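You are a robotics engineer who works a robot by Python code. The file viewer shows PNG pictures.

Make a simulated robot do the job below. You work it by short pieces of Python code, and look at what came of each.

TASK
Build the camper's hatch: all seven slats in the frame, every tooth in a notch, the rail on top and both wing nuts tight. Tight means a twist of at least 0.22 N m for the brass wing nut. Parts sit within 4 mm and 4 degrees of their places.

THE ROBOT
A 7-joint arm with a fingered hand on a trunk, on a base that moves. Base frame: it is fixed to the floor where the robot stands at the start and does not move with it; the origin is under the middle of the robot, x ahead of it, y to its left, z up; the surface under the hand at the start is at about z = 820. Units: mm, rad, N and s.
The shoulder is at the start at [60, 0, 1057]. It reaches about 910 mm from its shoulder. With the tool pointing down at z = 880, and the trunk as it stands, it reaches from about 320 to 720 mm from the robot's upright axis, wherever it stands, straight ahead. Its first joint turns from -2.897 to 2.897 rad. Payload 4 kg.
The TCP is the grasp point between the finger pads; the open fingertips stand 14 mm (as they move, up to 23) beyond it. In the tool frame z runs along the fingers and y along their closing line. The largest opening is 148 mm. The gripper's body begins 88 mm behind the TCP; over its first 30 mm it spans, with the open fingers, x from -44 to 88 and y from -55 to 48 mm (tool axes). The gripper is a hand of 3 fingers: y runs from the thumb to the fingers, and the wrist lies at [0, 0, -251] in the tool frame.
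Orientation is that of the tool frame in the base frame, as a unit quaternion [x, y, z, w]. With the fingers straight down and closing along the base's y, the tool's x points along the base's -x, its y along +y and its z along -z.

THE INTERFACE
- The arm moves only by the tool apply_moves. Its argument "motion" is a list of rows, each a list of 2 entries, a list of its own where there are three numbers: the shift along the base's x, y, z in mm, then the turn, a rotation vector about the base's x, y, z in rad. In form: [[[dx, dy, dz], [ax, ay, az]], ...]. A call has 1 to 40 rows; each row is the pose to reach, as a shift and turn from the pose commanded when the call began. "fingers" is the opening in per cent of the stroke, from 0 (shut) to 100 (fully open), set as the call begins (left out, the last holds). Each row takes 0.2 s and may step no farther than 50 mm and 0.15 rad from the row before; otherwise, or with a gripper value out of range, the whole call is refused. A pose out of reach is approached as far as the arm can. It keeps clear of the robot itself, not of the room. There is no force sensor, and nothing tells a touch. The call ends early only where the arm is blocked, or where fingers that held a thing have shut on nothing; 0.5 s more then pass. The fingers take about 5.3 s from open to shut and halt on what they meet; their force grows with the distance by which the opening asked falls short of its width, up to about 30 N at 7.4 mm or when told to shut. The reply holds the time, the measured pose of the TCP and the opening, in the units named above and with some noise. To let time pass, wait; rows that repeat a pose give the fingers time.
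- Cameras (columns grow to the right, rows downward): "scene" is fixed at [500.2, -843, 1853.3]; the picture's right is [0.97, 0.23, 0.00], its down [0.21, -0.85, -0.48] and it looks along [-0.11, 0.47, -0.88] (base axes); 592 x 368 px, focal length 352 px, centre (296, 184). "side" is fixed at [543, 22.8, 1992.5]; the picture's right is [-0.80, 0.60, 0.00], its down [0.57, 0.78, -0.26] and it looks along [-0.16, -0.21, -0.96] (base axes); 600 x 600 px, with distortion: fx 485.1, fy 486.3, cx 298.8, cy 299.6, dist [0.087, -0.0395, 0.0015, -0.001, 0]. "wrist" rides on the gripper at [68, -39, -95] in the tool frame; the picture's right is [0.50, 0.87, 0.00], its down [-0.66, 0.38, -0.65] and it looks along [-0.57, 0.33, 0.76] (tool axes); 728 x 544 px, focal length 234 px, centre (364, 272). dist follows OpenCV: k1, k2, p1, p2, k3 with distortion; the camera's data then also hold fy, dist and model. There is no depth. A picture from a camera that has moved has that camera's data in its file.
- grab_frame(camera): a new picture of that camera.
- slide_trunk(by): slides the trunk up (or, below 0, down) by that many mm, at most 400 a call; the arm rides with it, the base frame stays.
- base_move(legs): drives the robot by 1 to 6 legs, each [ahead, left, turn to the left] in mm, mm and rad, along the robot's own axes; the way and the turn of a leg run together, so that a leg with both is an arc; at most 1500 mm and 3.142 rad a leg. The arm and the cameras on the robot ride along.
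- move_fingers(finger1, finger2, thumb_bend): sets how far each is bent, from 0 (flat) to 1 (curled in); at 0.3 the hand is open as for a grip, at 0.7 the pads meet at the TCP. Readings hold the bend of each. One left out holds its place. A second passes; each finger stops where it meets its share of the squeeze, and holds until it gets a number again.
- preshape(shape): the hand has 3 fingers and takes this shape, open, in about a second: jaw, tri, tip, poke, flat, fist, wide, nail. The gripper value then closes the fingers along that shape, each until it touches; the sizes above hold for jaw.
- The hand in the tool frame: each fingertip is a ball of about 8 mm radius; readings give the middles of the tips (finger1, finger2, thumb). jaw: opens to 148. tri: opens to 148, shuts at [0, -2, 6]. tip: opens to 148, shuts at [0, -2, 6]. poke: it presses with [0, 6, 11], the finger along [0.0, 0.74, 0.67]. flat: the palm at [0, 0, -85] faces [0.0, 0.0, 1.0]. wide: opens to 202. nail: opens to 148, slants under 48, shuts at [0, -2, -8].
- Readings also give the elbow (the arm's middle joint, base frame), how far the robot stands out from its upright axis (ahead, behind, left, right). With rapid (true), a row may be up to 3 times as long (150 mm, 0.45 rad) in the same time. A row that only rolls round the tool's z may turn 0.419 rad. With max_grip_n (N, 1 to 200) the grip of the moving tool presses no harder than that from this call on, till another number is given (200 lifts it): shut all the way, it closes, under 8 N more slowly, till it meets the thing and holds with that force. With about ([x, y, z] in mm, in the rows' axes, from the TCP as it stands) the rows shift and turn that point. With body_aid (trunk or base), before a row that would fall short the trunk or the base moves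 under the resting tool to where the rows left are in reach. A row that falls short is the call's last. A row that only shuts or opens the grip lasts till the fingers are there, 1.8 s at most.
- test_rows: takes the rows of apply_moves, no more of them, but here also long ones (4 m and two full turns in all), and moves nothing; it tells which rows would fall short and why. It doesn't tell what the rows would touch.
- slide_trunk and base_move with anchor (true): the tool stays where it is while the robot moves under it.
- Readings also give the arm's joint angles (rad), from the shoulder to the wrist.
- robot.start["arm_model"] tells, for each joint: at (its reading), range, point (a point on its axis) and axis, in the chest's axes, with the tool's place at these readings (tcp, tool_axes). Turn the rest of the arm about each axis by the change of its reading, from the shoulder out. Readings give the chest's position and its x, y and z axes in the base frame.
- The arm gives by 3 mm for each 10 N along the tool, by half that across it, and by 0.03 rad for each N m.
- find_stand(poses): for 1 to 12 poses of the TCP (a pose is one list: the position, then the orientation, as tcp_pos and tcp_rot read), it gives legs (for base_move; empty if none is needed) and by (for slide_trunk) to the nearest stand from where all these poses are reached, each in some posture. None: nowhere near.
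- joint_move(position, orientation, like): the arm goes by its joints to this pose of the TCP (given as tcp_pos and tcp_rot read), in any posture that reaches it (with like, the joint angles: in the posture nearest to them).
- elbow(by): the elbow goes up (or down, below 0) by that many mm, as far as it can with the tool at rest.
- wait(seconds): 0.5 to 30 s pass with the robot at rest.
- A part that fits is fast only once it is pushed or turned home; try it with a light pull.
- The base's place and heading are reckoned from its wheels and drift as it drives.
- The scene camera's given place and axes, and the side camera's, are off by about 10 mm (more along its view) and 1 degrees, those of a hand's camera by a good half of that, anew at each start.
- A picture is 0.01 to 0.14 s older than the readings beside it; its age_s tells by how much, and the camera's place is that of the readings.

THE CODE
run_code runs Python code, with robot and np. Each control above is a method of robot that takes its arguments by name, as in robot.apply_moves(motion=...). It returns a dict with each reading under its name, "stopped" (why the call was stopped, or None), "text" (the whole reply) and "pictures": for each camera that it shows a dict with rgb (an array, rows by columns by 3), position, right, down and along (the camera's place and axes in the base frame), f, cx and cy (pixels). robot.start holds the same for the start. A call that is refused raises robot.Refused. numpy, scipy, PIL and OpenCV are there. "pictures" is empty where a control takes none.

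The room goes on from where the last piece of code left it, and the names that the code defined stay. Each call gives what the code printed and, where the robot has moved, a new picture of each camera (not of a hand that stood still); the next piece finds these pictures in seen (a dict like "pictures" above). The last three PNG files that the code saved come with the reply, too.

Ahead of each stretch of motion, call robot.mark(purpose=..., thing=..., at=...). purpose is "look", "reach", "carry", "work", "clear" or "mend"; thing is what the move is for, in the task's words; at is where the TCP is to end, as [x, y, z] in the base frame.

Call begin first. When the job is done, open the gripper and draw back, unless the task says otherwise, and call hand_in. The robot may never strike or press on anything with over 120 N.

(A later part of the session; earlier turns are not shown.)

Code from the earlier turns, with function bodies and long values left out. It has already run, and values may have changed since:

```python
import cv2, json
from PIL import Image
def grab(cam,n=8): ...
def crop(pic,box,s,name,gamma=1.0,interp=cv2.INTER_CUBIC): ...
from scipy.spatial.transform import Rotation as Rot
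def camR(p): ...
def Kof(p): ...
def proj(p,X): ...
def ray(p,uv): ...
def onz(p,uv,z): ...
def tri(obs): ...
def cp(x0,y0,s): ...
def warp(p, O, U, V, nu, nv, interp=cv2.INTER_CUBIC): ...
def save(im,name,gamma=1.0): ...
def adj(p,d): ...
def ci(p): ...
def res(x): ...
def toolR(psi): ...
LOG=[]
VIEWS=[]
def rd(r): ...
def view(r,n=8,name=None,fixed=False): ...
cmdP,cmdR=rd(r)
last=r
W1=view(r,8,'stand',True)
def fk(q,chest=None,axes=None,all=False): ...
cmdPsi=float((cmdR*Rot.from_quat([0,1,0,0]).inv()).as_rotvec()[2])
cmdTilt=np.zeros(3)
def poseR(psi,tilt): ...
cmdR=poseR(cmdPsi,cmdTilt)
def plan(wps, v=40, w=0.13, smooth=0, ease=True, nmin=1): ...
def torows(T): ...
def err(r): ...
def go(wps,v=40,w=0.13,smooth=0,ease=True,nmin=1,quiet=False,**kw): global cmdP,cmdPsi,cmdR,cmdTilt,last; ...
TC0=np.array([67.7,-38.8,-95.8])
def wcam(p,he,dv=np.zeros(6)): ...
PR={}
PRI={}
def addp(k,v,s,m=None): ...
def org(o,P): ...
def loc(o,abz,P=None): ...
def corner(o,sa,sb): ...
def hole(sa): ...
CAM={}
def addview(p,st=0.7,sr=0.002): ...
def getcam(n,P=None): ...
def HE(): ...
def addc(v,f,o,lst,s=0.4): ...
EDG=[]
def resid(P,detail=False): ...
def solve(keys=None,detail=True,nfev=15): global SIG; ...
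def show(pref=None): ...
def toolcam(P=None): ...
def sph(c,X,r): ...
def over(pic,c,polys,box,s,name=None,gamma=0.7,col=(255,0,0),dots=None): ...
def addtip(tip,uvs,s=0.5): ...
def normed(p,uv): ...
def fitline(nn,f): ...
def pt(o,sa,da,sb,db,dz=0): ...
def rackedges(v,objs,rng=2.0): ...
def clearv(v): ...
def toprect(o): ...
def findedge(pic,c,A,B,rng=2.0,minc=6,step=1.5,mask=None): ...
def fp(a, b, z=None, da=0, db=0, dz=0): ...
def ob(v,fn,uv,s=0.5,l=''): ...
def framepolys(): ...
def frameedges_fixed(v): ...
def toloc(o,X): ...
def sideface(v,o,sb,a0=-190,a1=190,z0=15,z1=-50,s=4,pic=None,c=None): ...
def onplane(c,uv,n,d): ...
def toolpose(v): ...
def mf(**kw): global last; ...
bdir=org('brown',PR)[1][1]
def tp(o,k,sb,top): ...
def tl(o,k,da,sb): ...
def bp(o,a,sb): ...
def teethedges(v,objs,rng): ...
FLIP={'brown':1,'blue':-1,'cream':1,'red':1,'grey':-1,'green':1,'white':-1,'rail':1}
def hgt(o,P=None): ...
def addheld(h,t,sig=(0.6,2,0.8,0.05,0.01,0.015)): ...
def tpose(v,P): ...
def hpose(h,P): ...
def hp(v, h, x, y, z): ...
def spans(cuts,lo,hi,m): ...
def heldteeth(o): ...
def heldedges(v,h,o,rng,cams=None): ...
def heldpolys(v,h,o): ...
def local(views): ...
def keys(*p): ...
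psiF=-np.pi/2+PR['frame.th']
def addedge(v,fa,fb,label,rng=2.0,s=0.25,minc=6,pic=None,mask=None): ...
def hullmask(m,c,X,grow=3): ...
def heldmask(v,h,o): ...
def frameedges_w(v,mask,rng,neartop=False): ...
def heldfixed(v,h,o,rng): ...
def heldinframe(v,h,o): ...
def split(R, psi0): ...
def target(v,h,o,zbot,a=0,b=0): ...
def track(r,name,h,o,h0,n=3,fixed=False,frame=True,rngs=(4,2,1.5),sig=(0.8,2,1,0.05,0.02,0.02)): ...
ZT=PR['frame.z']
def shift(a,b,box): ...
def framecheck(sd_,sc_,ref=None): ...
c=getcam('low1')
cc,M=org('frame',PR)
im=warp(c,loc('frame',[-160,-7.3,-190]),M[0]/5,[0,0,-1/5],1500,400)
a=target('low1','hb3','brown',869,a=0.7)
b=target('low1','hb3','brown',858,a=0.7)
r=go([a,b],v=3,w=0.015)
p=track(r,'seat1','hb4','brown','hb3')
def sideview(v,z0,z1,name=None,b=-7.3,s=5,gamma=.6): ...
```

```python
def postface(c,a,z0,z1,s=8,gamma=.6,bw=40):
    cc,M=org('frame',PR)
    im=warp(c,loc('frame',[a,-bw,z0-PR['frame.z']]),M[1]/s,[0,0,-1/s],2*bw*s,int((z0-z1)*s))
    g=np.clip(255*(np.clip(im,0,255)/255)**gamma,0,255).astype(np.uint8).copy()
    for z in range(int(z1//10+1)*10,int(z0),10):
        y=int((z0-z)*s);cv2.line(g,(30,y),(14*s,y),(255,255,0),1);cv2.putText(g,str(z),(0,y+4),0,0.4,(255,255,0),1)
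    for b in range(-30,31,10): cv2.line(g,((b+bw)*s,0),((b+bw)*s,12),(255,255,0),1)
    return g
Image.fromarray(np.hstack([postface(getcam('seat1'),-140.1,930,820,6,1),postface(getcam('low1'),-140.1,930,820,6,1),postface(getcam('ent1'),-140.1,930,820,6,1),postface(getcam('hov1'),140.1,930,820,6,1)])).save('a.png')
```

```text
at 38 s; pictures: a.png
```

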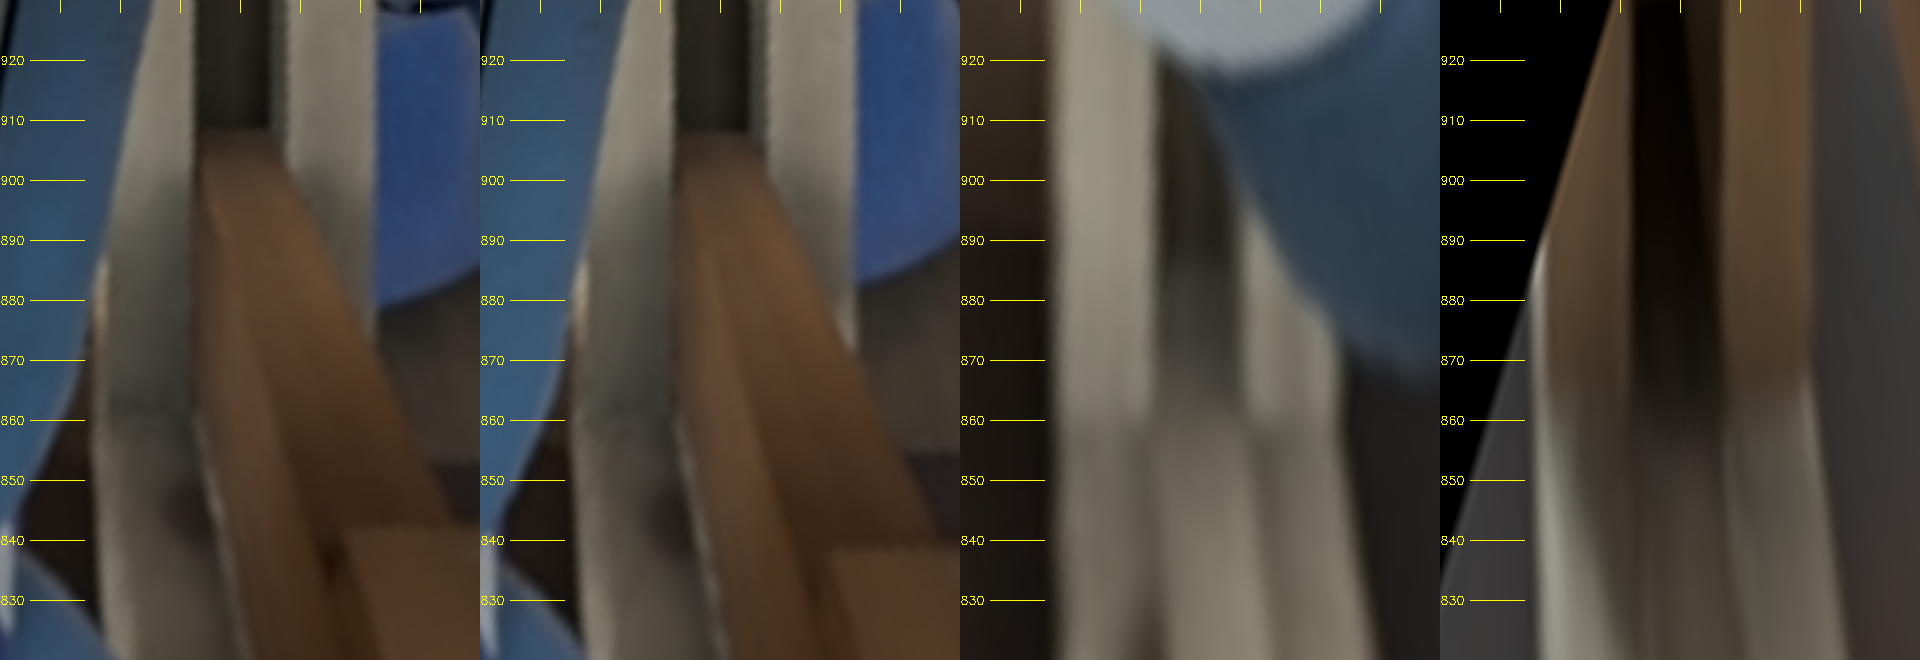

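```python
PR['zb']=863.0;PRI['zb']=(863.0,1);STACK=863.3+hgt('brown')
EDG[:]=[e for e in EDG if not(e[5]=='b5' or (e[0] in('side','scene') and e[5][0]=='sill'))]
robot.mark(purpose='clear',thing='brown slat',at=[426,-575,1190])
r=mf(finger1=0.55,finger2=0.55,thumb_bend=0.635)
psiP=-np.pi/2+PR['rack.th'];psiQ=psiP+np.pi
g=loc('blue',[0,2.0,0]);print(g)
wps=[([426,-575,1000],psiF,[0,0,0]),([440,-565,1205],psiF+0.1),([530,-330,1205],-0.6),([g[0]-25,g[1]-40,1010],psiQ-0.15),([g[0],g[1],940],psiQ),([g[0],g[1],895],psiQ)]
T=plan(wps,46,0.14,70);print(len(T));print(robot.test_rows(motion=torows(T[:18]))['text'])
print(T.round(2))
```

```text
t 39.0 tcp [426.0, -576.6, 894.4] err [ 0.3 -0.4  0.3] [-0.0013 -0.0034 -0.0031] open 35.0 bend [0.55, 0.55, 0.63] tips [[30.0, 18.0, 5.7], [-30.3, 17.9, 6.3], [0.9, -20.7, 6.3]] 
[648.92831155  45.54604206 859.52734912]
32
every row is in reach
fingertips at the last pose, as now bent (base frame): [[525.0, -226.0, 1152.0], [586.0, -232.0, 1152.0], [551.0, -268.0, 1152.0]]
[[ 425.73 -575.99  912.24   -1.74   -0.05   -0.     -0.  ]
 [ 425.85 -575.57  948.43   -1.74   -0.03   -0.     -0.  ]
 [ 426.77 -574.62  993.65   -1.73   -0.01   -0.     -0.  ]
 [ 428.84 -573.   1038.81   -1.71   -0.     -0.     -0.  ]
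 [ 431.73 -570.91 1083.92   -1.69    0.      0.      0.  ]
 [ 434.81 -568.71 1129.     -1.67    0.      0.      0.  ]
 [ 440.45 -559.62 1172.52   -1.62    0.      0.      0.  ]
 [ 452.36 -531.94 1198.98   -1.49    0.      0.      0.  ]
 [ 464.49 -501.03 1204.9    -1.35    0.      0.      0.  ]
 [ 476.47 -469.76 1205.     -1.22    0.      0.      0.  ]
 [ 488.45 -438.49 1205.     -1.08    0.      0.      0.  ]
 [ 500.43 -407.22 1205.     -0.94    0.      0.      0.  ]
 [ 512.09 -376.39 1204.19   -0.8     0.      0.      0.  ]
 [ 522.51 -347.33 1200.2    -0.66    0.      0.      0.  ]
 [ 531.63 -320.14 1192.87   -0.53    0.      0.      0.  ]
 [ 539.66 -294.49 1182.76   -0.39    0.      0.      0.  ]
 [ 546.75 -270.18 1170.23   -0.25    0.      0.      0.  ]
 [ 553.36 -246.54 1156.5    -0.11    0.      0.      0.  ]
 [ 559.98 -222.9  1142.76    0.02    0.      0.      0.  ]
 [ 566.6  -199.27 1129.03    0.16    0.      0.      0.  ]
 [ 573.21 -175.63 1115.29    0.3     0.      0.      0.  ]
 [ 579.83 -151.99 1101.55    0.44    0.      0.      0.  ]
 [ 586.45 -128.36 1087.82    0.57    0.      0.      0.  ]
 [ 593.06 -104.72 1074.08    0.71    0.      0.      0.  ]
 [ 599.68  -81.08 1060.34    0.85    0.      0.      0.  ]
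 [ 606.3   -57.45 1046.61    0.99    0.      0.      0.  ]
 [ 613.23  -33.55 1031.88    1.13    0.      0.      0.  ]
 [ 621.33   -8.73 1013.57    1.26    0.      0.      0.  ]
 [ 632.32   18.04  986.16    1.4     0.      0.      0.  ]
 [ 644.64   38.69  948.      1.48    0.      0.      0.  ]
 [ 648.93   45.55  913.1     1.5     0.      0.      0.  ]
 [ 648.93   45.55  895.      1.5     0.      0.      0.  ]]
at 39 s; pictures: scene, wrist, side
```

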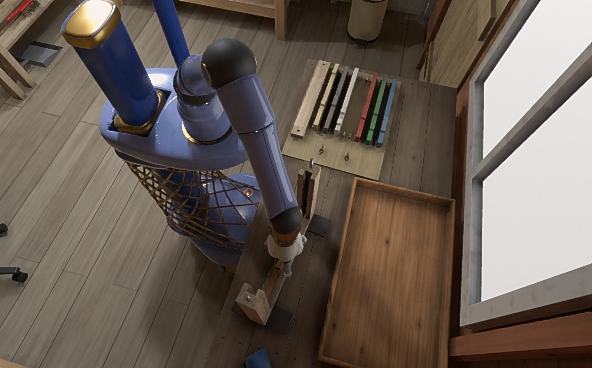

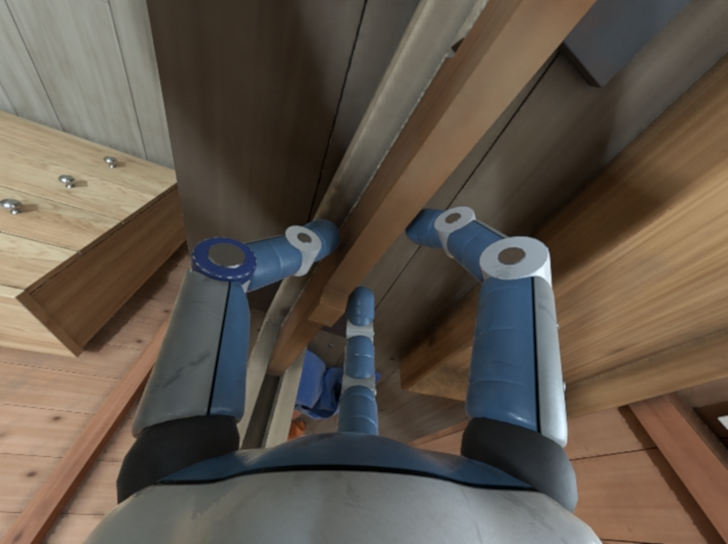

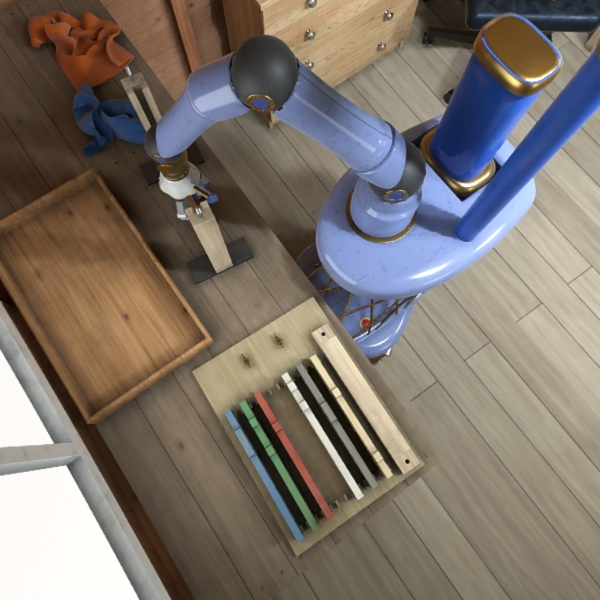

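```python
def torows(T):
    out=[];prev=np.zeros(3)
    for t in T:
        rv=(poseR(t[3],t[4:])*cmdR.inv()).as_rotvec();n=np.linalg.norm(rv)
        if n>1e-6:
            alt=rv/n*(n-2*np.pi)
            if np.linalg.norm(alt-prev)<np.linalg.norm(rv-prev): rv=alt
        prev=rv;out.append([(t[:3]-cmdP).round(3).tolist(),rv.round(5).tolist()])
    return out
g=loc('blue',[0,1.0,0])
wps=[([426,-575,1000],psiF,[0,0,0]),([440,-565,1205],psiF+0.1),([530,-330,1205],-0.6),([g[0]-25,g[1]-40,1010],psiQ-0.15),([g[0],g[1],940],psiQ),([g[0],g[1],890],psiQ)]
T=plan(wps,46,0.14,70);tr=robot.test_rows(motion=torows(T))['text'];print(tr)
if tr.startswith('every'):
    robot.mark(purpose='reach',thing='blue slat',at=[g[0],g[1],858])
    r=go(wps,46,0.14,70)
    p=view(r,4,'pre2',True)
    MASK_P=np.zeros((544,728),np.uint8)
    cv2.fillPoly(MASK_P,[np.array(q,np.int32) for q in ([(185,255),(200,232),(280,224),(320,213),(345,222),(345,250),(310,283),(256,300),(252,450),(100,500),(126,425)],[(332,450),(342,295),(360,280),(380,292),(384,450)],[(465,450),(474,290),(435,255),(402,245),(402,215),(425,202),(470,200),(500,228),(550,240),(572,430),(582,490)])],1);MASK_P[428:]=1
    p['mask']=MASK_P;addview(p)
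    for rng in(3,1.5):
        clearv('pre2');rackedges('pre2',['blue','green','red','grey','cream','rail'],rng)
        with local(['pre2']): solve(keys('pre2.'),detail=rng<2)
    show('pre2')
    over(p,getcam('pre2'),[toprect(o) for o in ['blue','green','red','grey','cream','white']],(100,0,728,440),2.4,'a.png')
```

```text
every row is in reach
fingertips at the last pose, as now bent (base frame): [[628.0, 17.0, 885.0], [632.0, 78.0, 885.0], [669.0, 44.0, 885.0]]
32 rows t 45.9 tcp [647.8, 46.9, 891.9] err [-0.1  1.3  1.9] [-0.0042  0.0016  0.0052] open 35.0 tips [[30.5, 17.6, 6.0], [-30.3, 17.9, 6.3], [0.9, -20.7, 6.3]] q [-0.279, 1.187, 0.536, 0.913, -0.546, 1.161, -2.342] elbow [406.0, -144.3, 1245.6] chest [40.7, -252.4, 1145.7]
chi2 58.2 n 45 it 3
chi2 23.9 n 44 it 1
edge pre2 ('grey', 'long', 1, 6) [-0.38  0.83]
pre2.d0=1.0(0.1), pre2.d1=-1.3(0.4), pre2.d2=-0.7(0.2), pre2.d3=-0.0013(0.0008), pre2.d4=0.0034(0.0007), pre2.d5=-0.0000(0.0007)
at 46 s; pictures: scene, wrist, side, a.png
```

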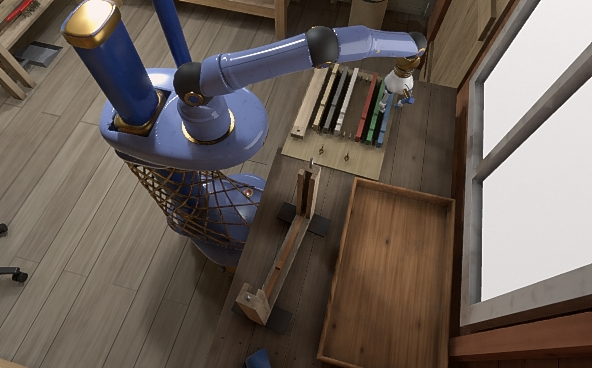

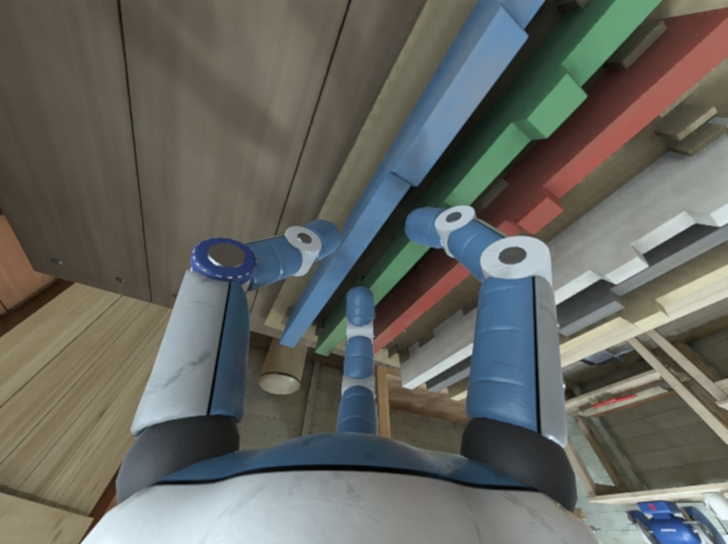

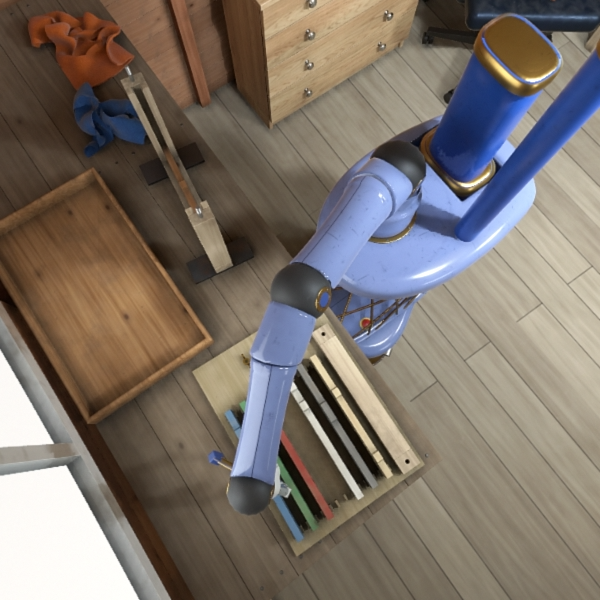

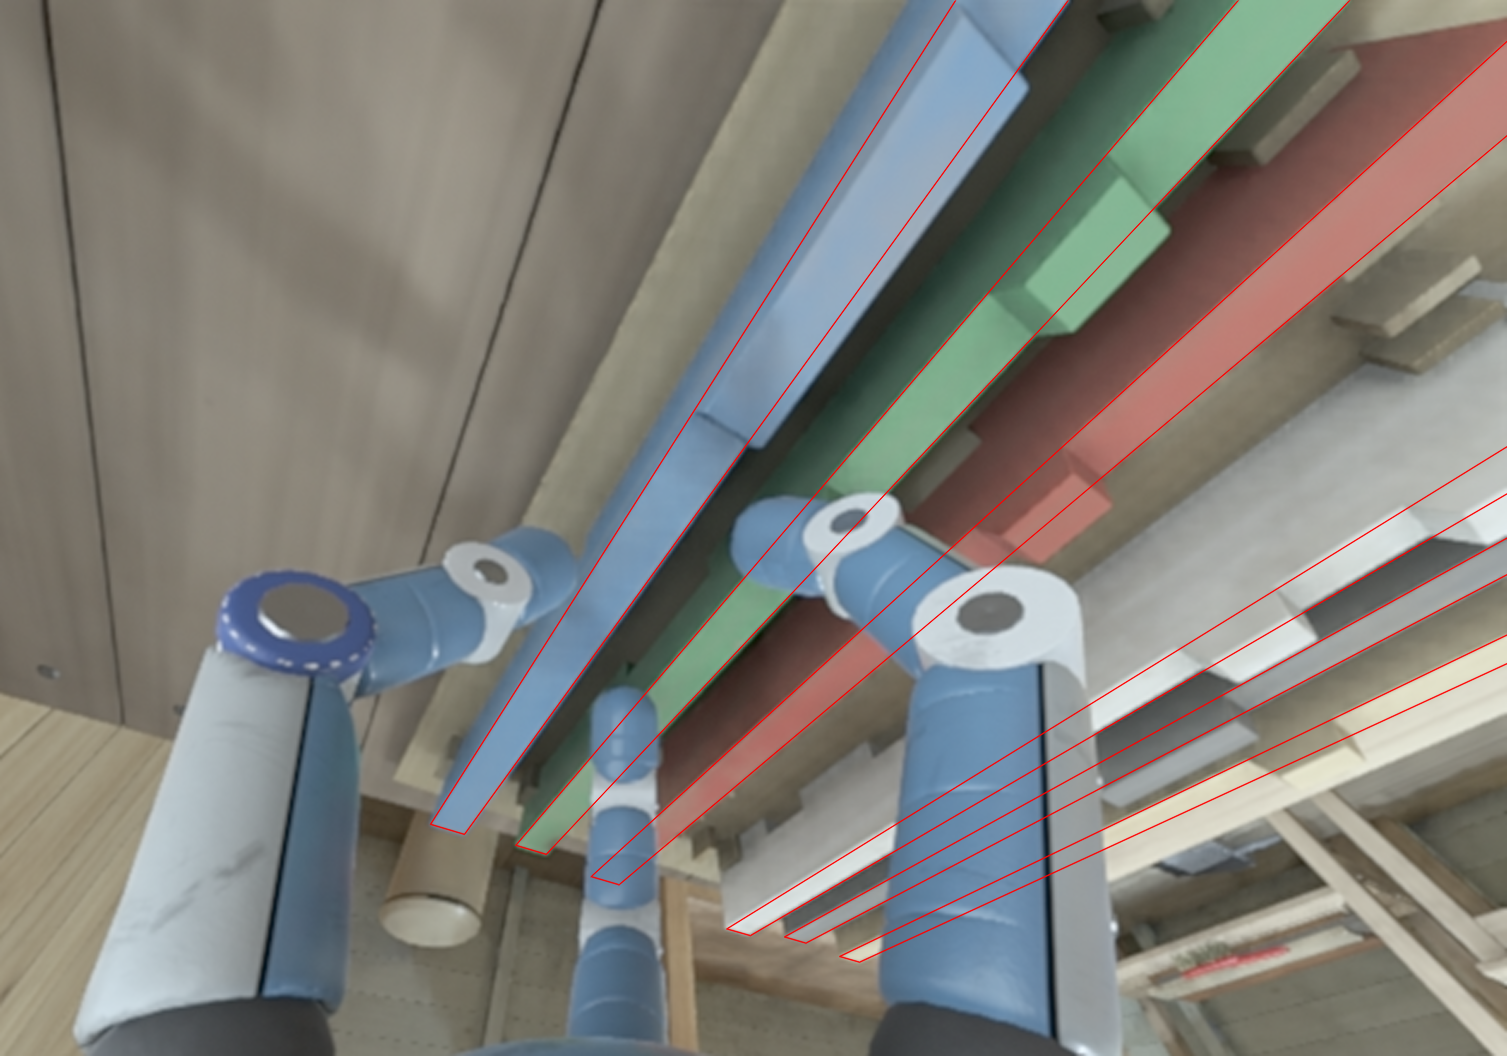

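```python
EDG[:]=[e for e in EDG if not(e[0]=='pre2' and e[5][0] in('grey','cream','rail'))]
EDG[:]=[e for e in EDG if not(e[0] in('in2','in3') and e[5][0]=='tooth' and e[5][1] in('t.white01','t.red01','t.green01','t.blue01'))]
teethedges('pre2',['green','red','blue'],1.5)
solve();show(('frame','F','G','z','H','L','T','he','pre2','blue','green','t.'))
def gtarget(v,o,ty,depth,flip=None):
    # tool pose that puts the part's middle at tool y=ty and the tips' middles 'depth' under its top
    flip=FLIP[o] if flip is None else flip
    t,R=tpose(v,PR);cp_,cR=CAM[v]['cmd']
    Rt=toolR(-np.pi/2+PR['rack.th']+PR[o+'.th']+(np.pi if flip<0 else 0)).as_matrix()
    tt=loc(o,[0,-flip*ty,6-depth])
    psi,tilt=split(Rot.from_matrix(Rt@R.T)*cR,cmdPsi)
    return tt+(cp_-t),psi,tilt
a=gtarget('pre2','blue',1.2,8);print(a)
r=go([(a[0]+[0,0,20],a[1],a[2]),a],v=12)
r=mf(finger1=0.59,finger2=0.59,thumb_bend=0.70)
p=view(r,2,'g2');crop(p,(150,0,650,420),3,'a.png',0.7)
```

```text
chi2 340.2 n 989 it 2
pt stand ('grey', 1, -1) [1.63 1.11]
pt side ((1, 'FO'), (1, 'FB')) [-0.49  1.19]
pt pass1 ((0.5, 'FL'), (0.5, 'FW'), None) [-1.38 -0.4 ]
edge stand ('brown', 'end', 1) [-0.79]
green.x=608.8(0.3), green.y=48.5(0.4), green.z=857.9(0.5), green.th=-0.0000(0.0008), blue.x=646.6(0.4), blue.y=45.9(0.4), blue.z=859.9(0.5), blue.th=0.0003(0.0009), L=306.0(0.3), T=14.7(0.0), HS=333.9(0.6), he0=0.8(0.3), he1=2.4(0.2), he2=-2.0(0.4), he3=0.0101(0.0009), he4=-0.0050(0.0009), he5=-0.0067(0.0010), he6=-0.4(0.3), frame.x=422.2(0.4), frame.y=-574.7(0.6), frame.z=1116.1(0.6), frame.th=-0.1639(0.0010), FL=357.8(0.6), FI=280.2(0.5), FG=309.3(0.8), FW=44.7(0.2), GW=19.7(0.5), zb=861.9(0.9), zf=828.3(0.8), FO=179.4(0.5), FN=120.1(0.5), FB=79.8(0.3), TH=8.9(0.1), z0=828.8(0.6), t.cream00=-64.0(3.0), t.cream01=-43.2(0.3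), t.cream10=95.0(3.0), t.cream11=115.0(3.0), t.grey00=-53.0(3.0), t.grey01=-5.3(0.3), t.white00=-128.0(3.0), t.white01=-108.0(3.0), t.white10=-80.0(3.0), t.white11=-60.7(0.5), t.brown00=-40.0(3.0), t.brown01=-21.2(0.3), t.red00=-75.0(3.0), t.red01=-55.0(3.0), t.green00=-109.0(3.0), t.green01=-89.0(3.0), t.green10=-40.0(3.0), t.green11=-20.8(0.3), t.blue00=-108.0(3.0), t.blue01=-42.0(3.0), pre2.d0=0.4(0.4), pre2.d1=-0.7(0.6), pre2.d2=-0.4(0.4), pre2.d3=-0.0017(0.0014), pre2.d4=0.0008(0.0018), pre2.d5=0.0003(0.0011)
(array([647.4842681 ,  45.25728245, 856.42932738]), np.float64(1.5004098183555625), array([ 0.00590593, -0.00238715,  0.        ]))
5 rows t 47.1 tcp [648.6, 45.1, 857.0] err [ 1.1 -0.2  0.6] [-0.0018 -0.002  -0.0018] open 34.8 tips [[30.5, 17.6, 6.0], [-30.3, 17.9, 6.3], [0.9, -20.7, 6.3]] q [-0.276, 1.23, 0.522, 0.937, -0.557, 1.086, -2.327] elbow [410.8, -148.0, 1229.5] chest [40.9, -252.4, 1145.7]
t 48.4 tcp [649.6, 44.1, 856.8] err [ 2.1 -1.2  0.4] [ 0.0009 -0.0049 -0.0018] open 20.6 bend [0.58, 0.58, 0.7] tips [[24.7, 17.4, 6.5], [-25.7, 16.5, 6.2], [-0.2, -9.3, 5.1]]
at 48 s; pictures: scene, wrist, side, a.png
```

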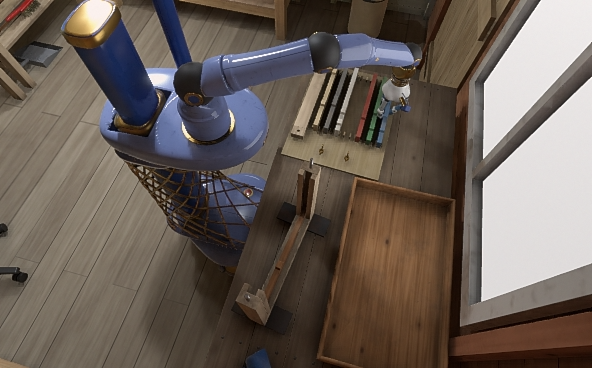

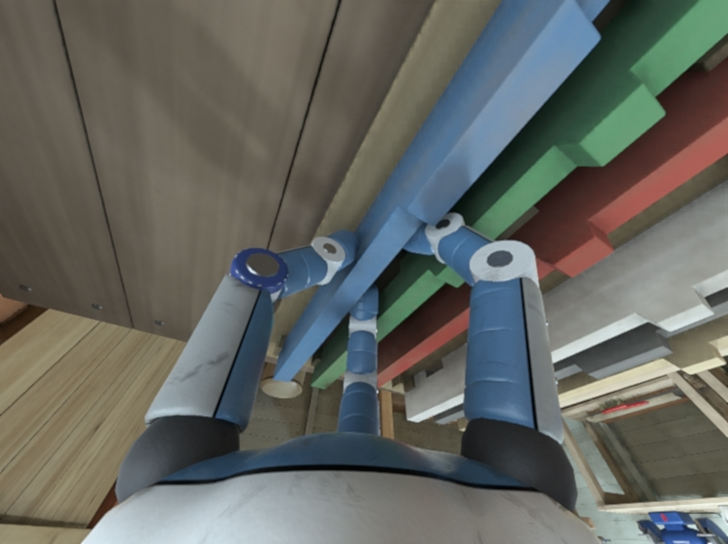

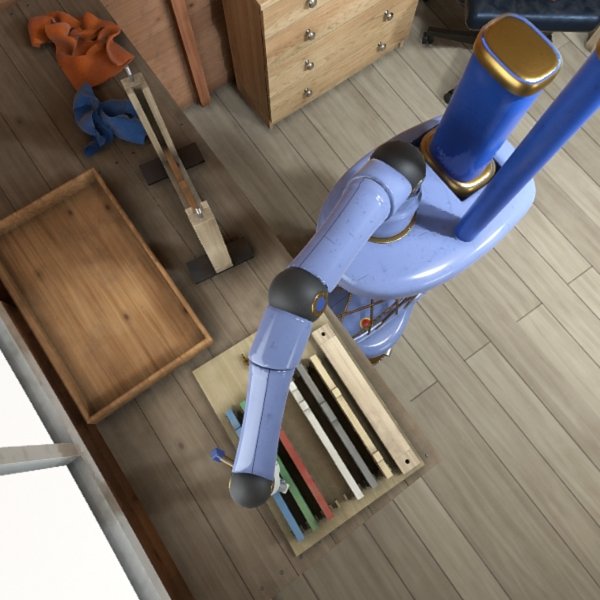

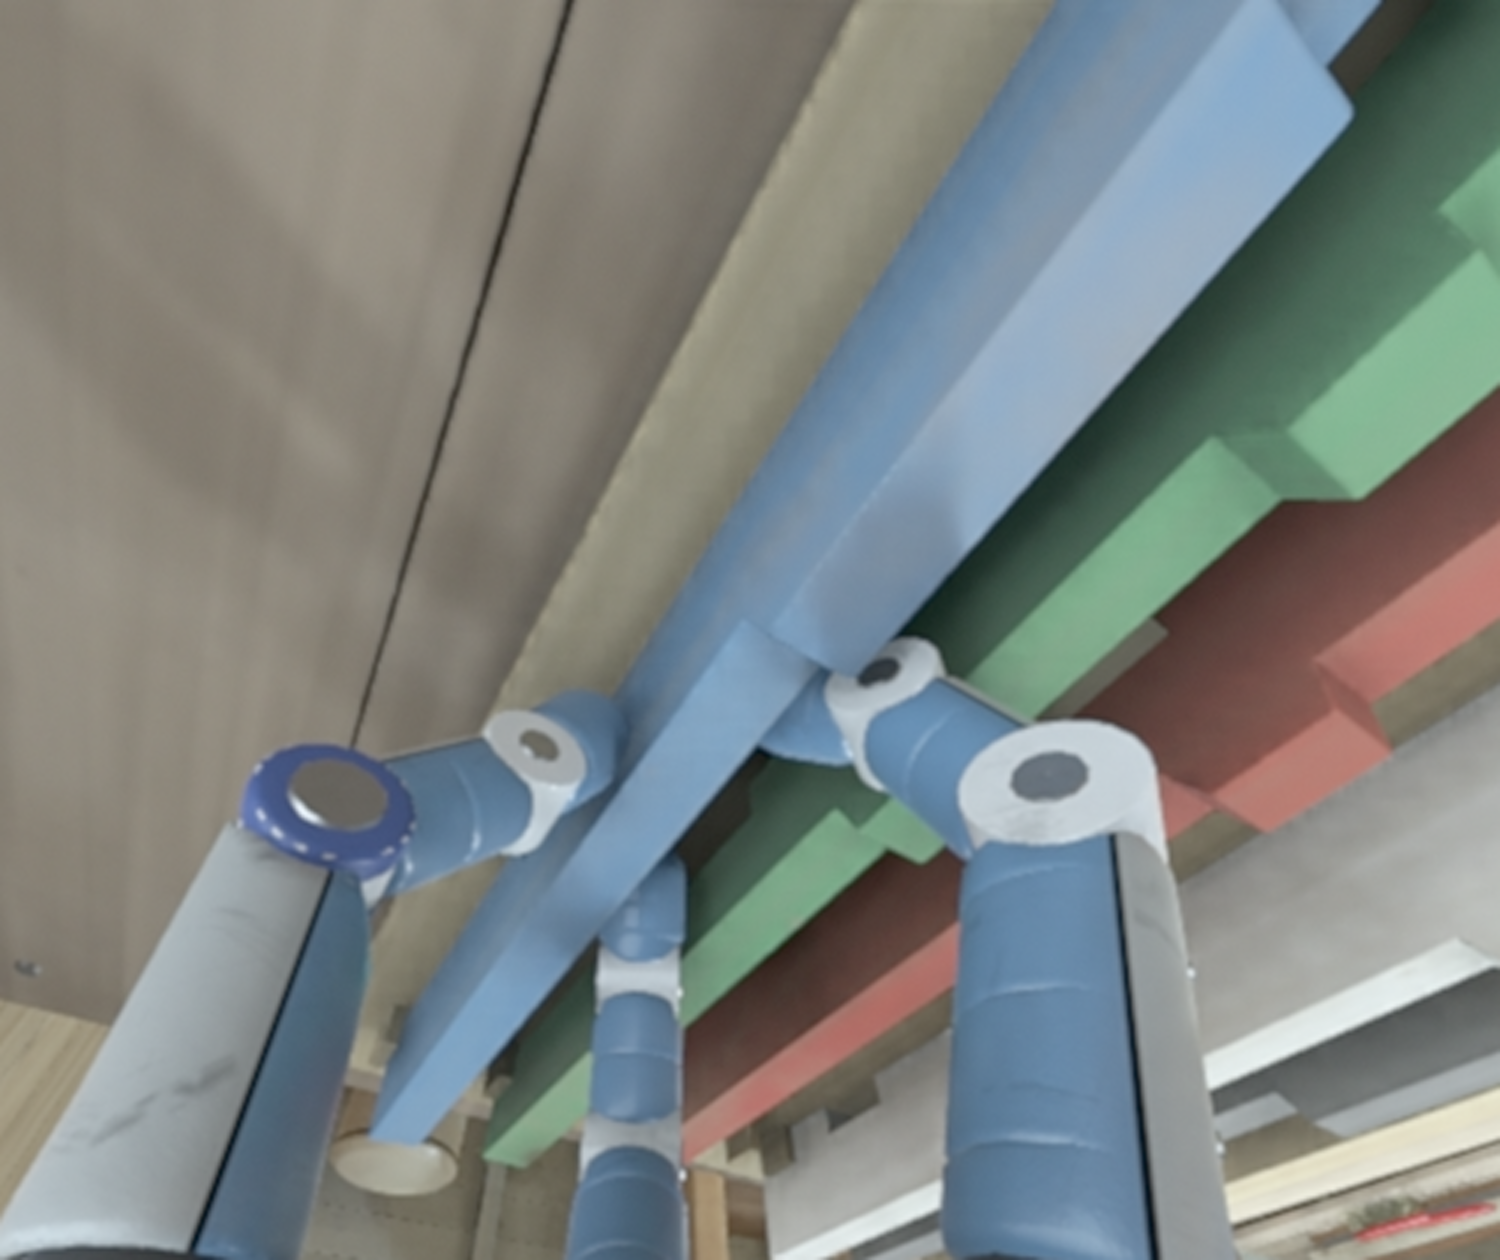

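```python
MASK_H=np.zeros((544,728),np.uint8)
cv2.fillPoly(MASK_H,[np.array(q,np.int32) for q in ([(215,262),(235,240),(305,234),(335,223),(360,230),(363,255),(332,290),(282,304),(262,430),(262,450),(100,500),(135,425)],[(332,450),(343,305),(358,285),(380,275),(384,300),(384,450)],[(458,450),(464,290),(430,262),(395,255),(398,235),(430,208),(465,206),(490,232),(535,240),(568,430),(582,490)])],1);MASK_H[428:]=1
import io,contextlib
def quiet(fn,*a,**k):
    with contextlib.redirect_stdout(io.StringIO()): return fn(*a,**k)
def heldfit(p,h,o,h0,rngs=(6,4,2,1.5),sig=(0.8,2,1,0.08,0.02,0.02),rack=()):
    name=p['name'];p['mask']=MASK_H;addview(p)
    addheld(h,h0 if not isinstance(h0,str) else [PR['%s.h%d'%(h0,i)] for i in range(6)],sig)
    for rng in rngs:
        clearv(name);heldedges(name,h,o,rng);rackedges(name,rack,min(rng,2.5))
        with local([name]): quiet(solve,keys(name+'.',h+'.')) if rng!=rngs[-1] else solve(keys(name+'.',h+'.'))
    show((name+'.',h+'.'))
heldfit(p,'h2','blue',[0,3.8,-2.5,0.05,0,0],rack=['red'])
over(p,getcam('g2'),heldpolys('g2','h2','blue')+[toprect('green')],(230,0,660,420),3.2,'a.png');
```

```text
chi2 4.1 n 20 it 0
g2.d0=-0.1(0.5), g2.d1=0.0(0.7), g2.d2=0.5(0.4), g2.d3=-0.0002(0.0013), g2.d4=0.0007(0.0019), g2.d5=-0.0000(0.0016), h2.h0=-0.3(0.8), h2.h1=4.7(0.3), h2.h2=-3.6(0.5), h2.h3=0.0744(0.0069), h2.h4=0.0012(0.0035), h2.h5=-0.0042(0.0016)
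at 48 s; pictures: a.png
```

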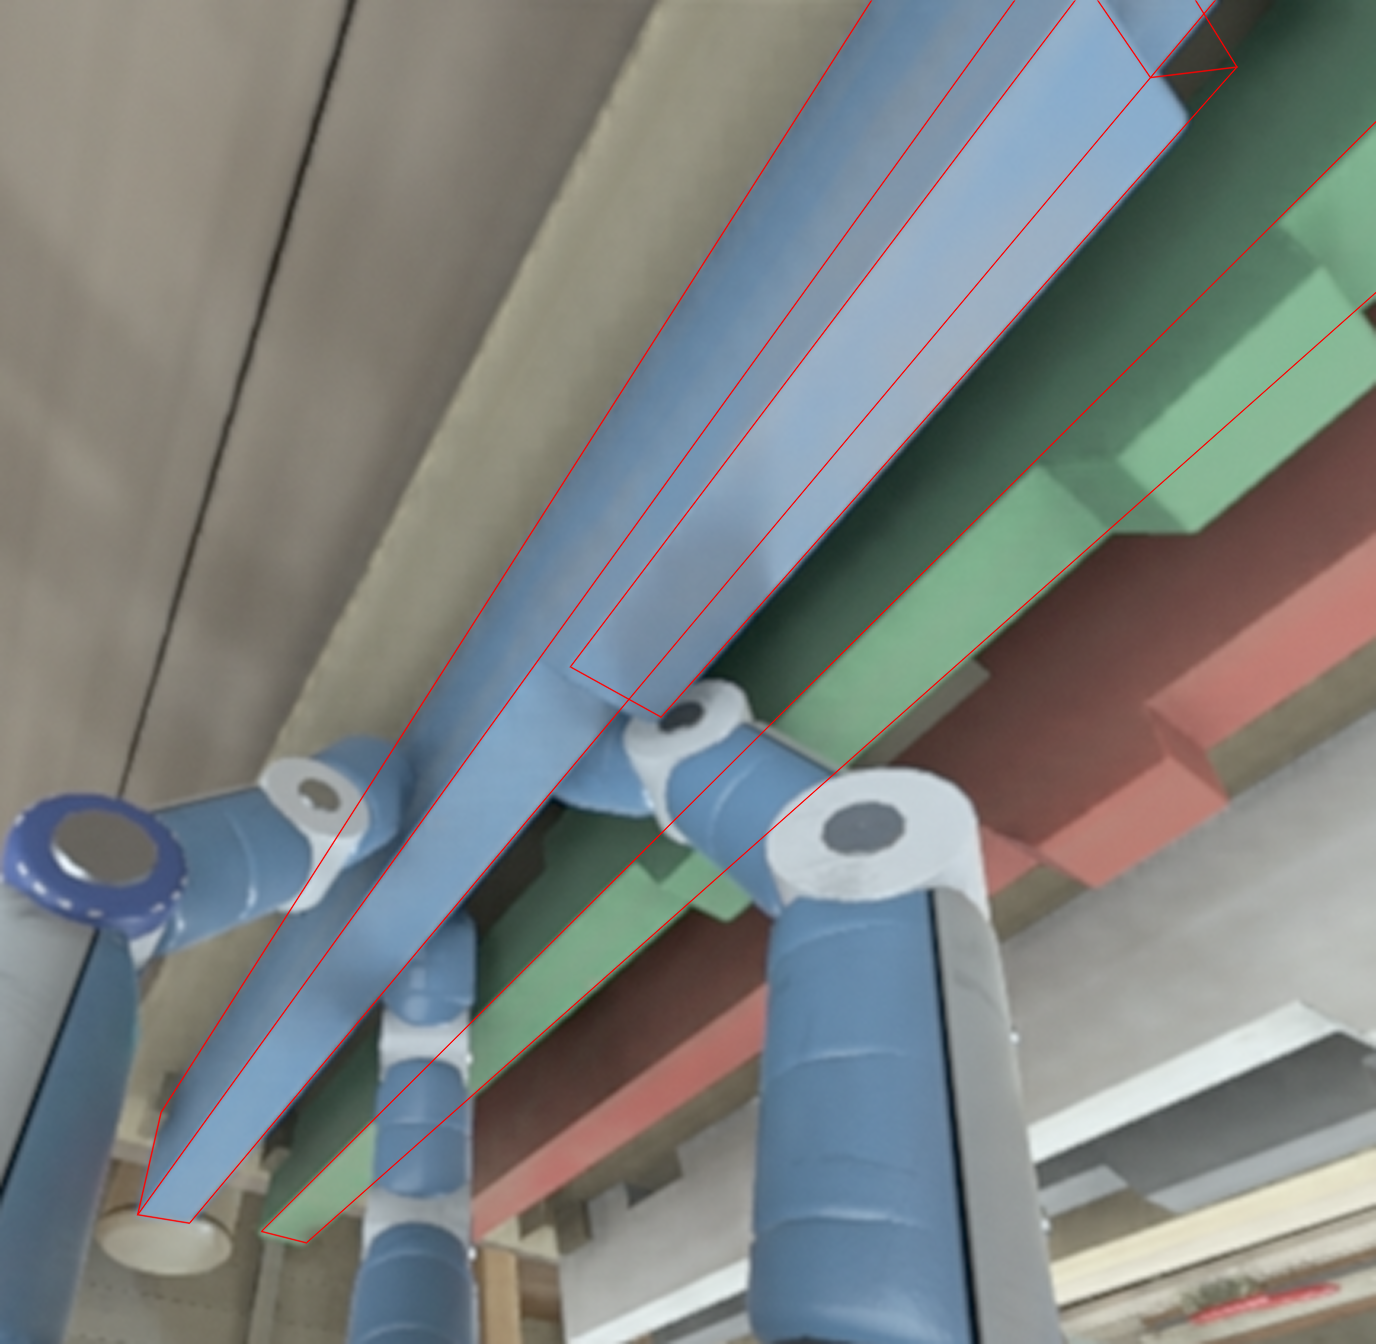

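```python
PR['t.blue00']=-104.6;PRI['t.blue00']=(-104.6,1)
print('wall',onz(getcam('scene'),[(456,92),(454,190)],822).round())
def target0(h,o,zbot,a=0,b=0,E=(-0.3,0.3,0.4),Epsi=0.003):
    ha,hB=hpose(h,PR);Rs=toolR(-np.pi/2+PR['frame.th']).as_matrix();X=loc('frame',[a,b,0]);X[2]=zbot+hgt(o)
    Rt=Rs@hB.T;psi,tilt=split(Rot.from_matrix(Rt),psiF);return X-Rt@ha-np.array(E),psi-Epsi,tilt
ZT=PR['frame.z']
def carry(o,h,unload):
    hv=target0(h,o,ZT+7);hi=target0(h,o,ZT+62);mid=target0(h,o,ZT+40)
    robot.mark(purpose='carry',thing=o+' slat',at=target0(h,o,STACK)[0].round().tolist())
    g=cmdP+unload
    go([(g+[0,0,3],None),(g+[0,0,30],None)],v=12,ease=False,quiet=True) if False else None
    if FLIP[o]<0:
        wps=[(g+[0,0,3],None),(g+[0,0,60],None),(g+[-5,0,110],None),([(g[0]+480)/2,-30,1120],cmdPsi-1.1),([505,-170,1214],-0.75),([465,-430,1214],psiF+0.15),hi,mid,hv]
    else:
        wps=[(g+[0,0,3],None),(g+[0,0,60],None),(g+[0,0,110],None),([(g[0]+480)/2,-40,1140],-1.66),([480,-180,1214],-1.69),hi,mid,hv]
    return go(wps,46,0.14,50)
r=carry('blue','h2',2.5*bdir)
p=track(r,'hov2','h2b','blue','h2',n=4,fixed=True)
over(p,getcam('hov2'),framepolys()+heldpolys('hov2','h2b','blue'),(220,0,620,420),3.2,'a.png');
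```

```text
wall [[ 898.  231.  822.]
 [ 904. -204.  822.]]
30 rows t 54.8 tcp [418.4, -574.9, 1150.5] err [ 0.2 -0.9  0.6] [0.003  0.0017 0.0027] open 20.4 tips [[25.3, 15.8, 6.5], [-24.3, 15.6, 5.7], [-0.2, -9.3, 5.1]] q [0.586, 0.253, -0.281, 1.634, 0.126, 1.211, -0.73] elbow [194.2, -325.4, 1464.5] chest [40.7, -252.5, 1145.7]
chi2 4.1 n 17 it 0
hov2.d0=0.1(0.5), hov2.d1=0.3(0.6), hov2.d2=-0.1(0.7), hov2.d3=0.0009(0.0016), hov2.d4=-0.0003(0.0015), hov2.d5=0.0004(0.0017), h2b.h0=-0.5(0.8), h2b.h1=3.9(0.3), h2b.h2=-3.9(0.5), h2b.h3=0.0609(0.0069), h2b.h4=-0.0003(0.0036), h2b.h5=-0.0022(0.0016)
  end -153 top [-154.1   -0.3   38.1] bottom [-154.    0.    7.]
  end 153 top [151.9   0.3  38.8] bottom [152.    0.6   7.7]
at 55 s; pictures: scene, wrist, side, a.png
```

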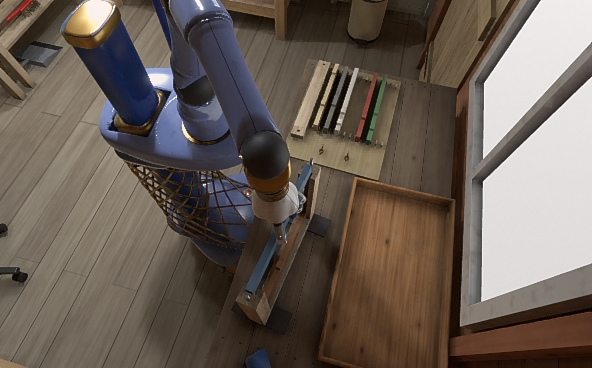

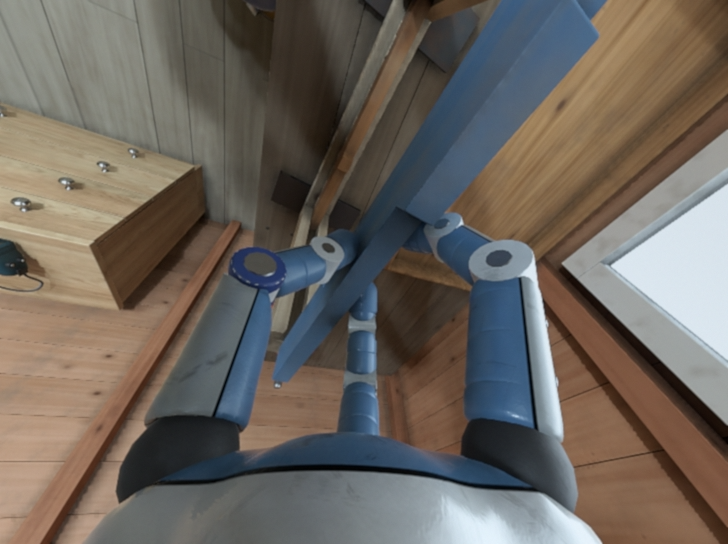

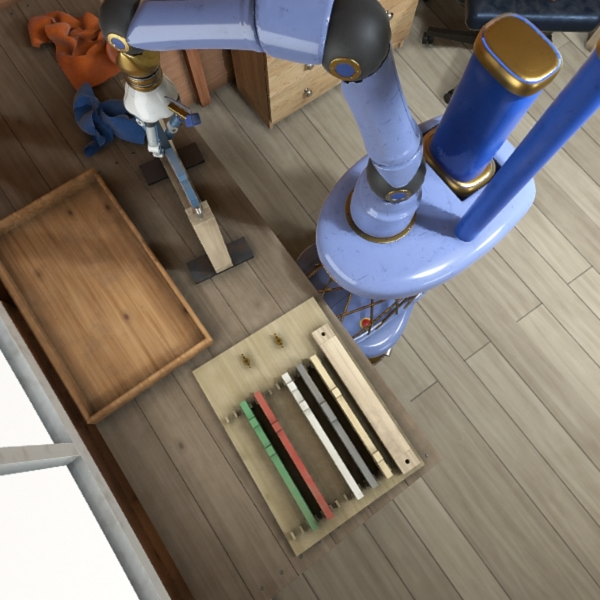

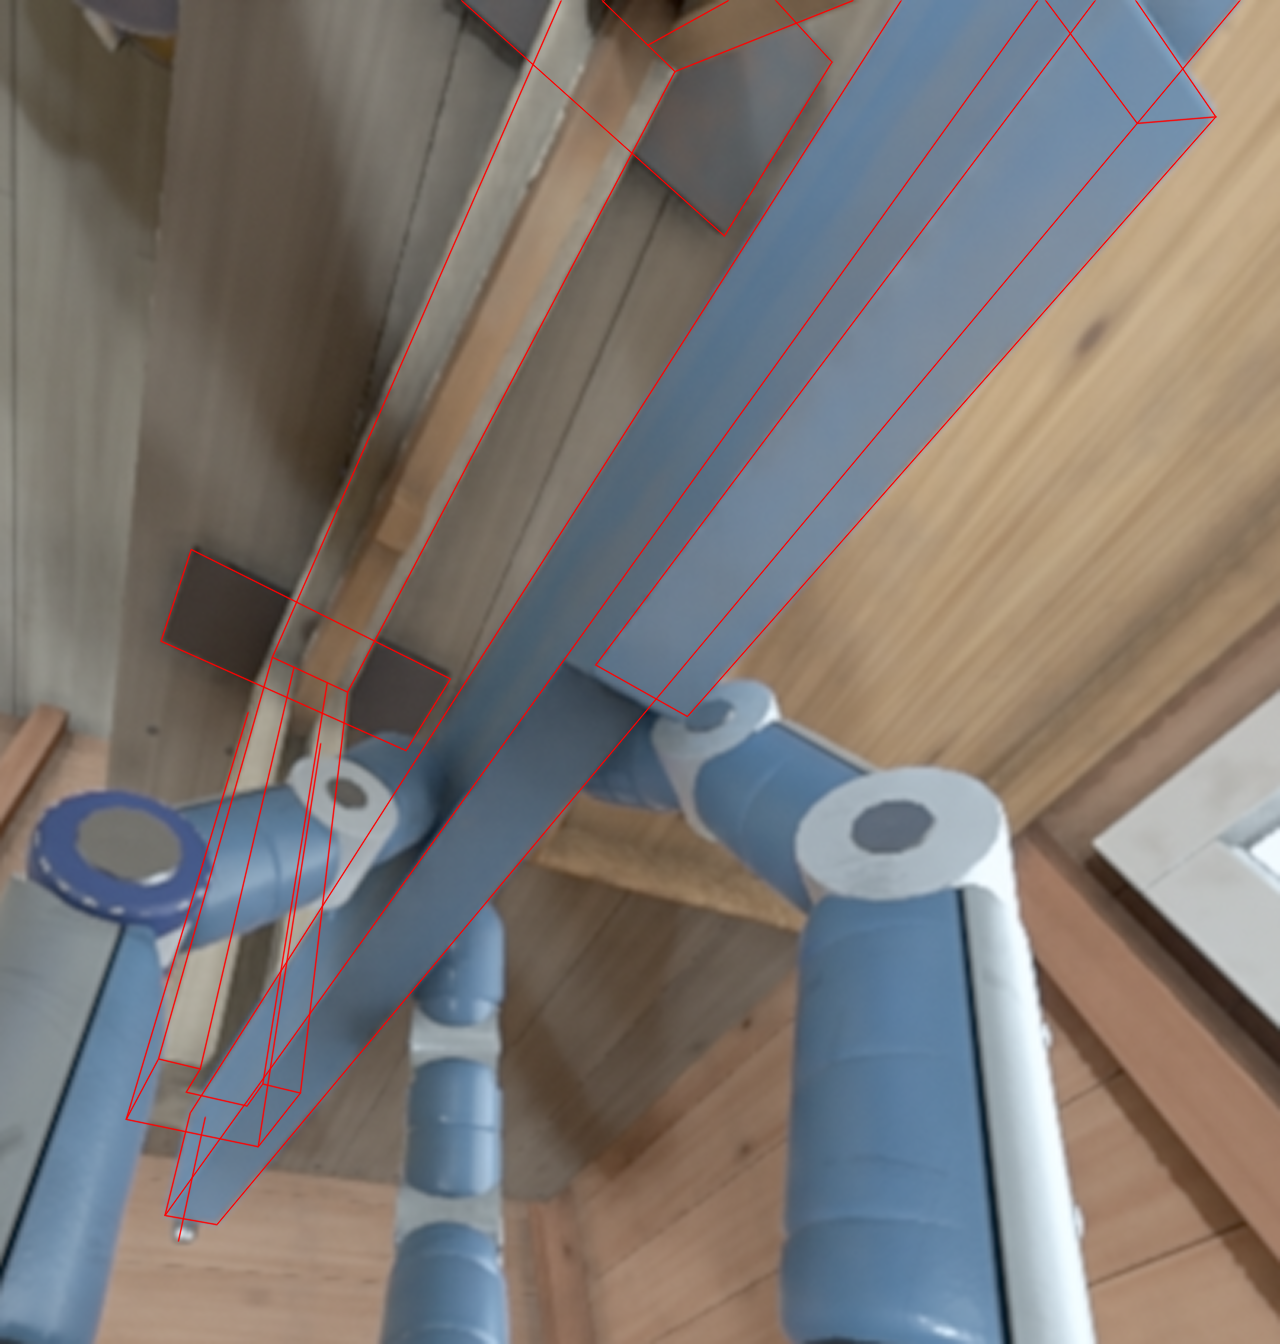

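```python
def hvec(h): return np.array([PR['%s.h%d'%(h,i)] for i in range(6)])
def insert(o,v,h,tag,aend=0.0):
    a=target(v,h,o,ZT+4);b=target(v,h,o,ZT-12)
    r=go([a,b],v=6,w=0.02)
    p=track(r,'ent'+tag,'he_'+tag if False else 'hE'+tag,o,h,n=2)
    d=hvec('hE'+tag)-hvec(h);e=err(r)[0]
    if abs(d[4])>0.02 or e[2]>2.5 or abs(d[2])>2: print('CAUGHT?',d,e);return p
    b=target('ent'+tag,'hE'+tag,o,STACK+12,a=aend);c=target('ent'+tag,'hE'+tag,o,STACK-1.2,a=aend);a=target('ent'+tag,'hE'+tag,o,max(ZT-35,STACK+13))
    T=plan([a,b],22,0.02,ease=False);sv=(cmdP,cmdPsi,cmdTilt)
    wps=[(t[:3],t[3],t[4:]) for t in T]
    T=np.vstack([(np.r_[cmdP,cmdPsi,cmdTilt]*.65+T[0]*.35),T]+[np.r_[b[0]*(1-s)+c[0]*s,c[1],c[2]] for s in(.45,.78,1)])
    r=runT(T)
    p=track(r,'seat'+tag,'hS'+tag,o,'hE'+tag,n=3,fixed=True)
    print('stack expected',round(STACK-ZT,1));framecheck(p['SD'],p['SC'])
    sideview('seat'+tag,STACK+55,STACK-45,'a.png');return p
def runT(T,quiet=False,**kw):
    global cmdP,cmdPsi,cmdTilt,cmdR,last
    T=np.array(T,float)
    for i in range(0,len(T),40):
        Ti=T[i:i+40]
        r=robot.apply_moves(motion=torows(Ti),**kw); last=r
        cmdP=Ti[-1,:3].copy();cmdPsi=float(Ti[-1,3]);cmdTilt=Ti[-1,4:].copy();cmdR=poseR(cmdPsi,cmdTilt)
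        LOG.append((cmdP.copy(),cmdPsi,cmdTilt.copy(),{k:v for k,v in r.items() if k!='pictures'}))
        if r['stopped']:
            print('STOPPED',r['text']); raise RuntimeError('stopped')
    if not quiet: print(len(T),'rows t',r['time'],'tcp',r['tcp_pos'],'err',*err(r),'open',r['opening'],'tips',r['fingertips'],'q',r['joint angles'],'chest',r['chest position'])
    return r
p=insert('blue','hov2','h2b','2',-0.7)
```

```text
5 rows t 56.1 tcp [417.4, -573.5, 1131.7] err [-0.9 -0.6  1.1] [ 0.0011 -0.0041 -0.0009] open 20.4 tips [[25.3, 15.8, 6.5], [-24.3, 15.6, 5.7], [-0.2, -9.3, 5.1]] q [0.581, 0.267, -0.278, 1.677, 0.122, 1.157, -0.728] elbow [197.9, -331.1, 1460.7] chest [40.7, -252.5, 1145.7]
chi2 4.6 n 18 it 0
ent2.d0=0.5(0.5), ent2.d1=0.2(0.6), ent2.d2=-0.1(0.6), ent2.d3=0.0008(0.0016), ent2.d4=-0.0011(0.0016), ent2.d5=0.0009(0.0017), hE2.h0=-0.6(0.8), hE2.h1=3.9(0.3), hE2.h2=-3.9(0.5), hE2.h3=0.0587(0.0068), hE2.h4=-0.0009(0.0036), hE2.h5=-0.0016(0.0016)
  end -153 top [-152.9   -1.5   19.9] bottom [-153.    -1.2  -11.2]
  end 153 top [153.   -0.3  19.5] bottom [153.   -0.  -11.6]
13 rows t 59.2 tcp [417.2, -574.3, 930.0] err [-1.8 -0.5  2.7] [-0.0022 -0.     -0.0005] open 20.9 tips [[25.1, 17.7, 6.8], [-25.3, 19.5, 6.4], [-0.3, -7.9, 5.1]] q [0.646, 0.574, -0.202, 1.908, 0.237, 0.639, -0.84] chest [40.2, -252.1, 1146.7]
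chi2 12.6 n 16 it 0
edge seat2 ('held', 'endv') [0.95]
seat2.d0=0.3(0.2), seat2.d1=0.2(0.6), seat2.d2=-0.1(0.7), seat2.d3=0.0001(0.0020), seat2.d4=0.0004(0.0018), seat2.d5=0.0005(0.0014), hS2.h0=-0.8(0.8), hS2.h1=5.7(0.3), hS2.h2=-5.2(0.5), hS2.h3=0.0654(0.0069), hS2.h4=-0.0012(0.0035), hS2.h5=-0.0015(0.0017)
  end -153 top [-154.     0.7 -179.9] bottom [-154.1    0.4 -211. ]
  end 153 top [ 152.     0.7 -181.5] bottom [ 151.8    0.4 -212.6]
stack expected -213.5
side nearfoot (array([-0.03, -0.03]), 1.0) scene farpost (array([0.09, 0.08]), 0.94) scene nearfoot (array([0.08, 0.04]), 0.99)
at 59 s; pictures: scene, wrist, side, a.png
```

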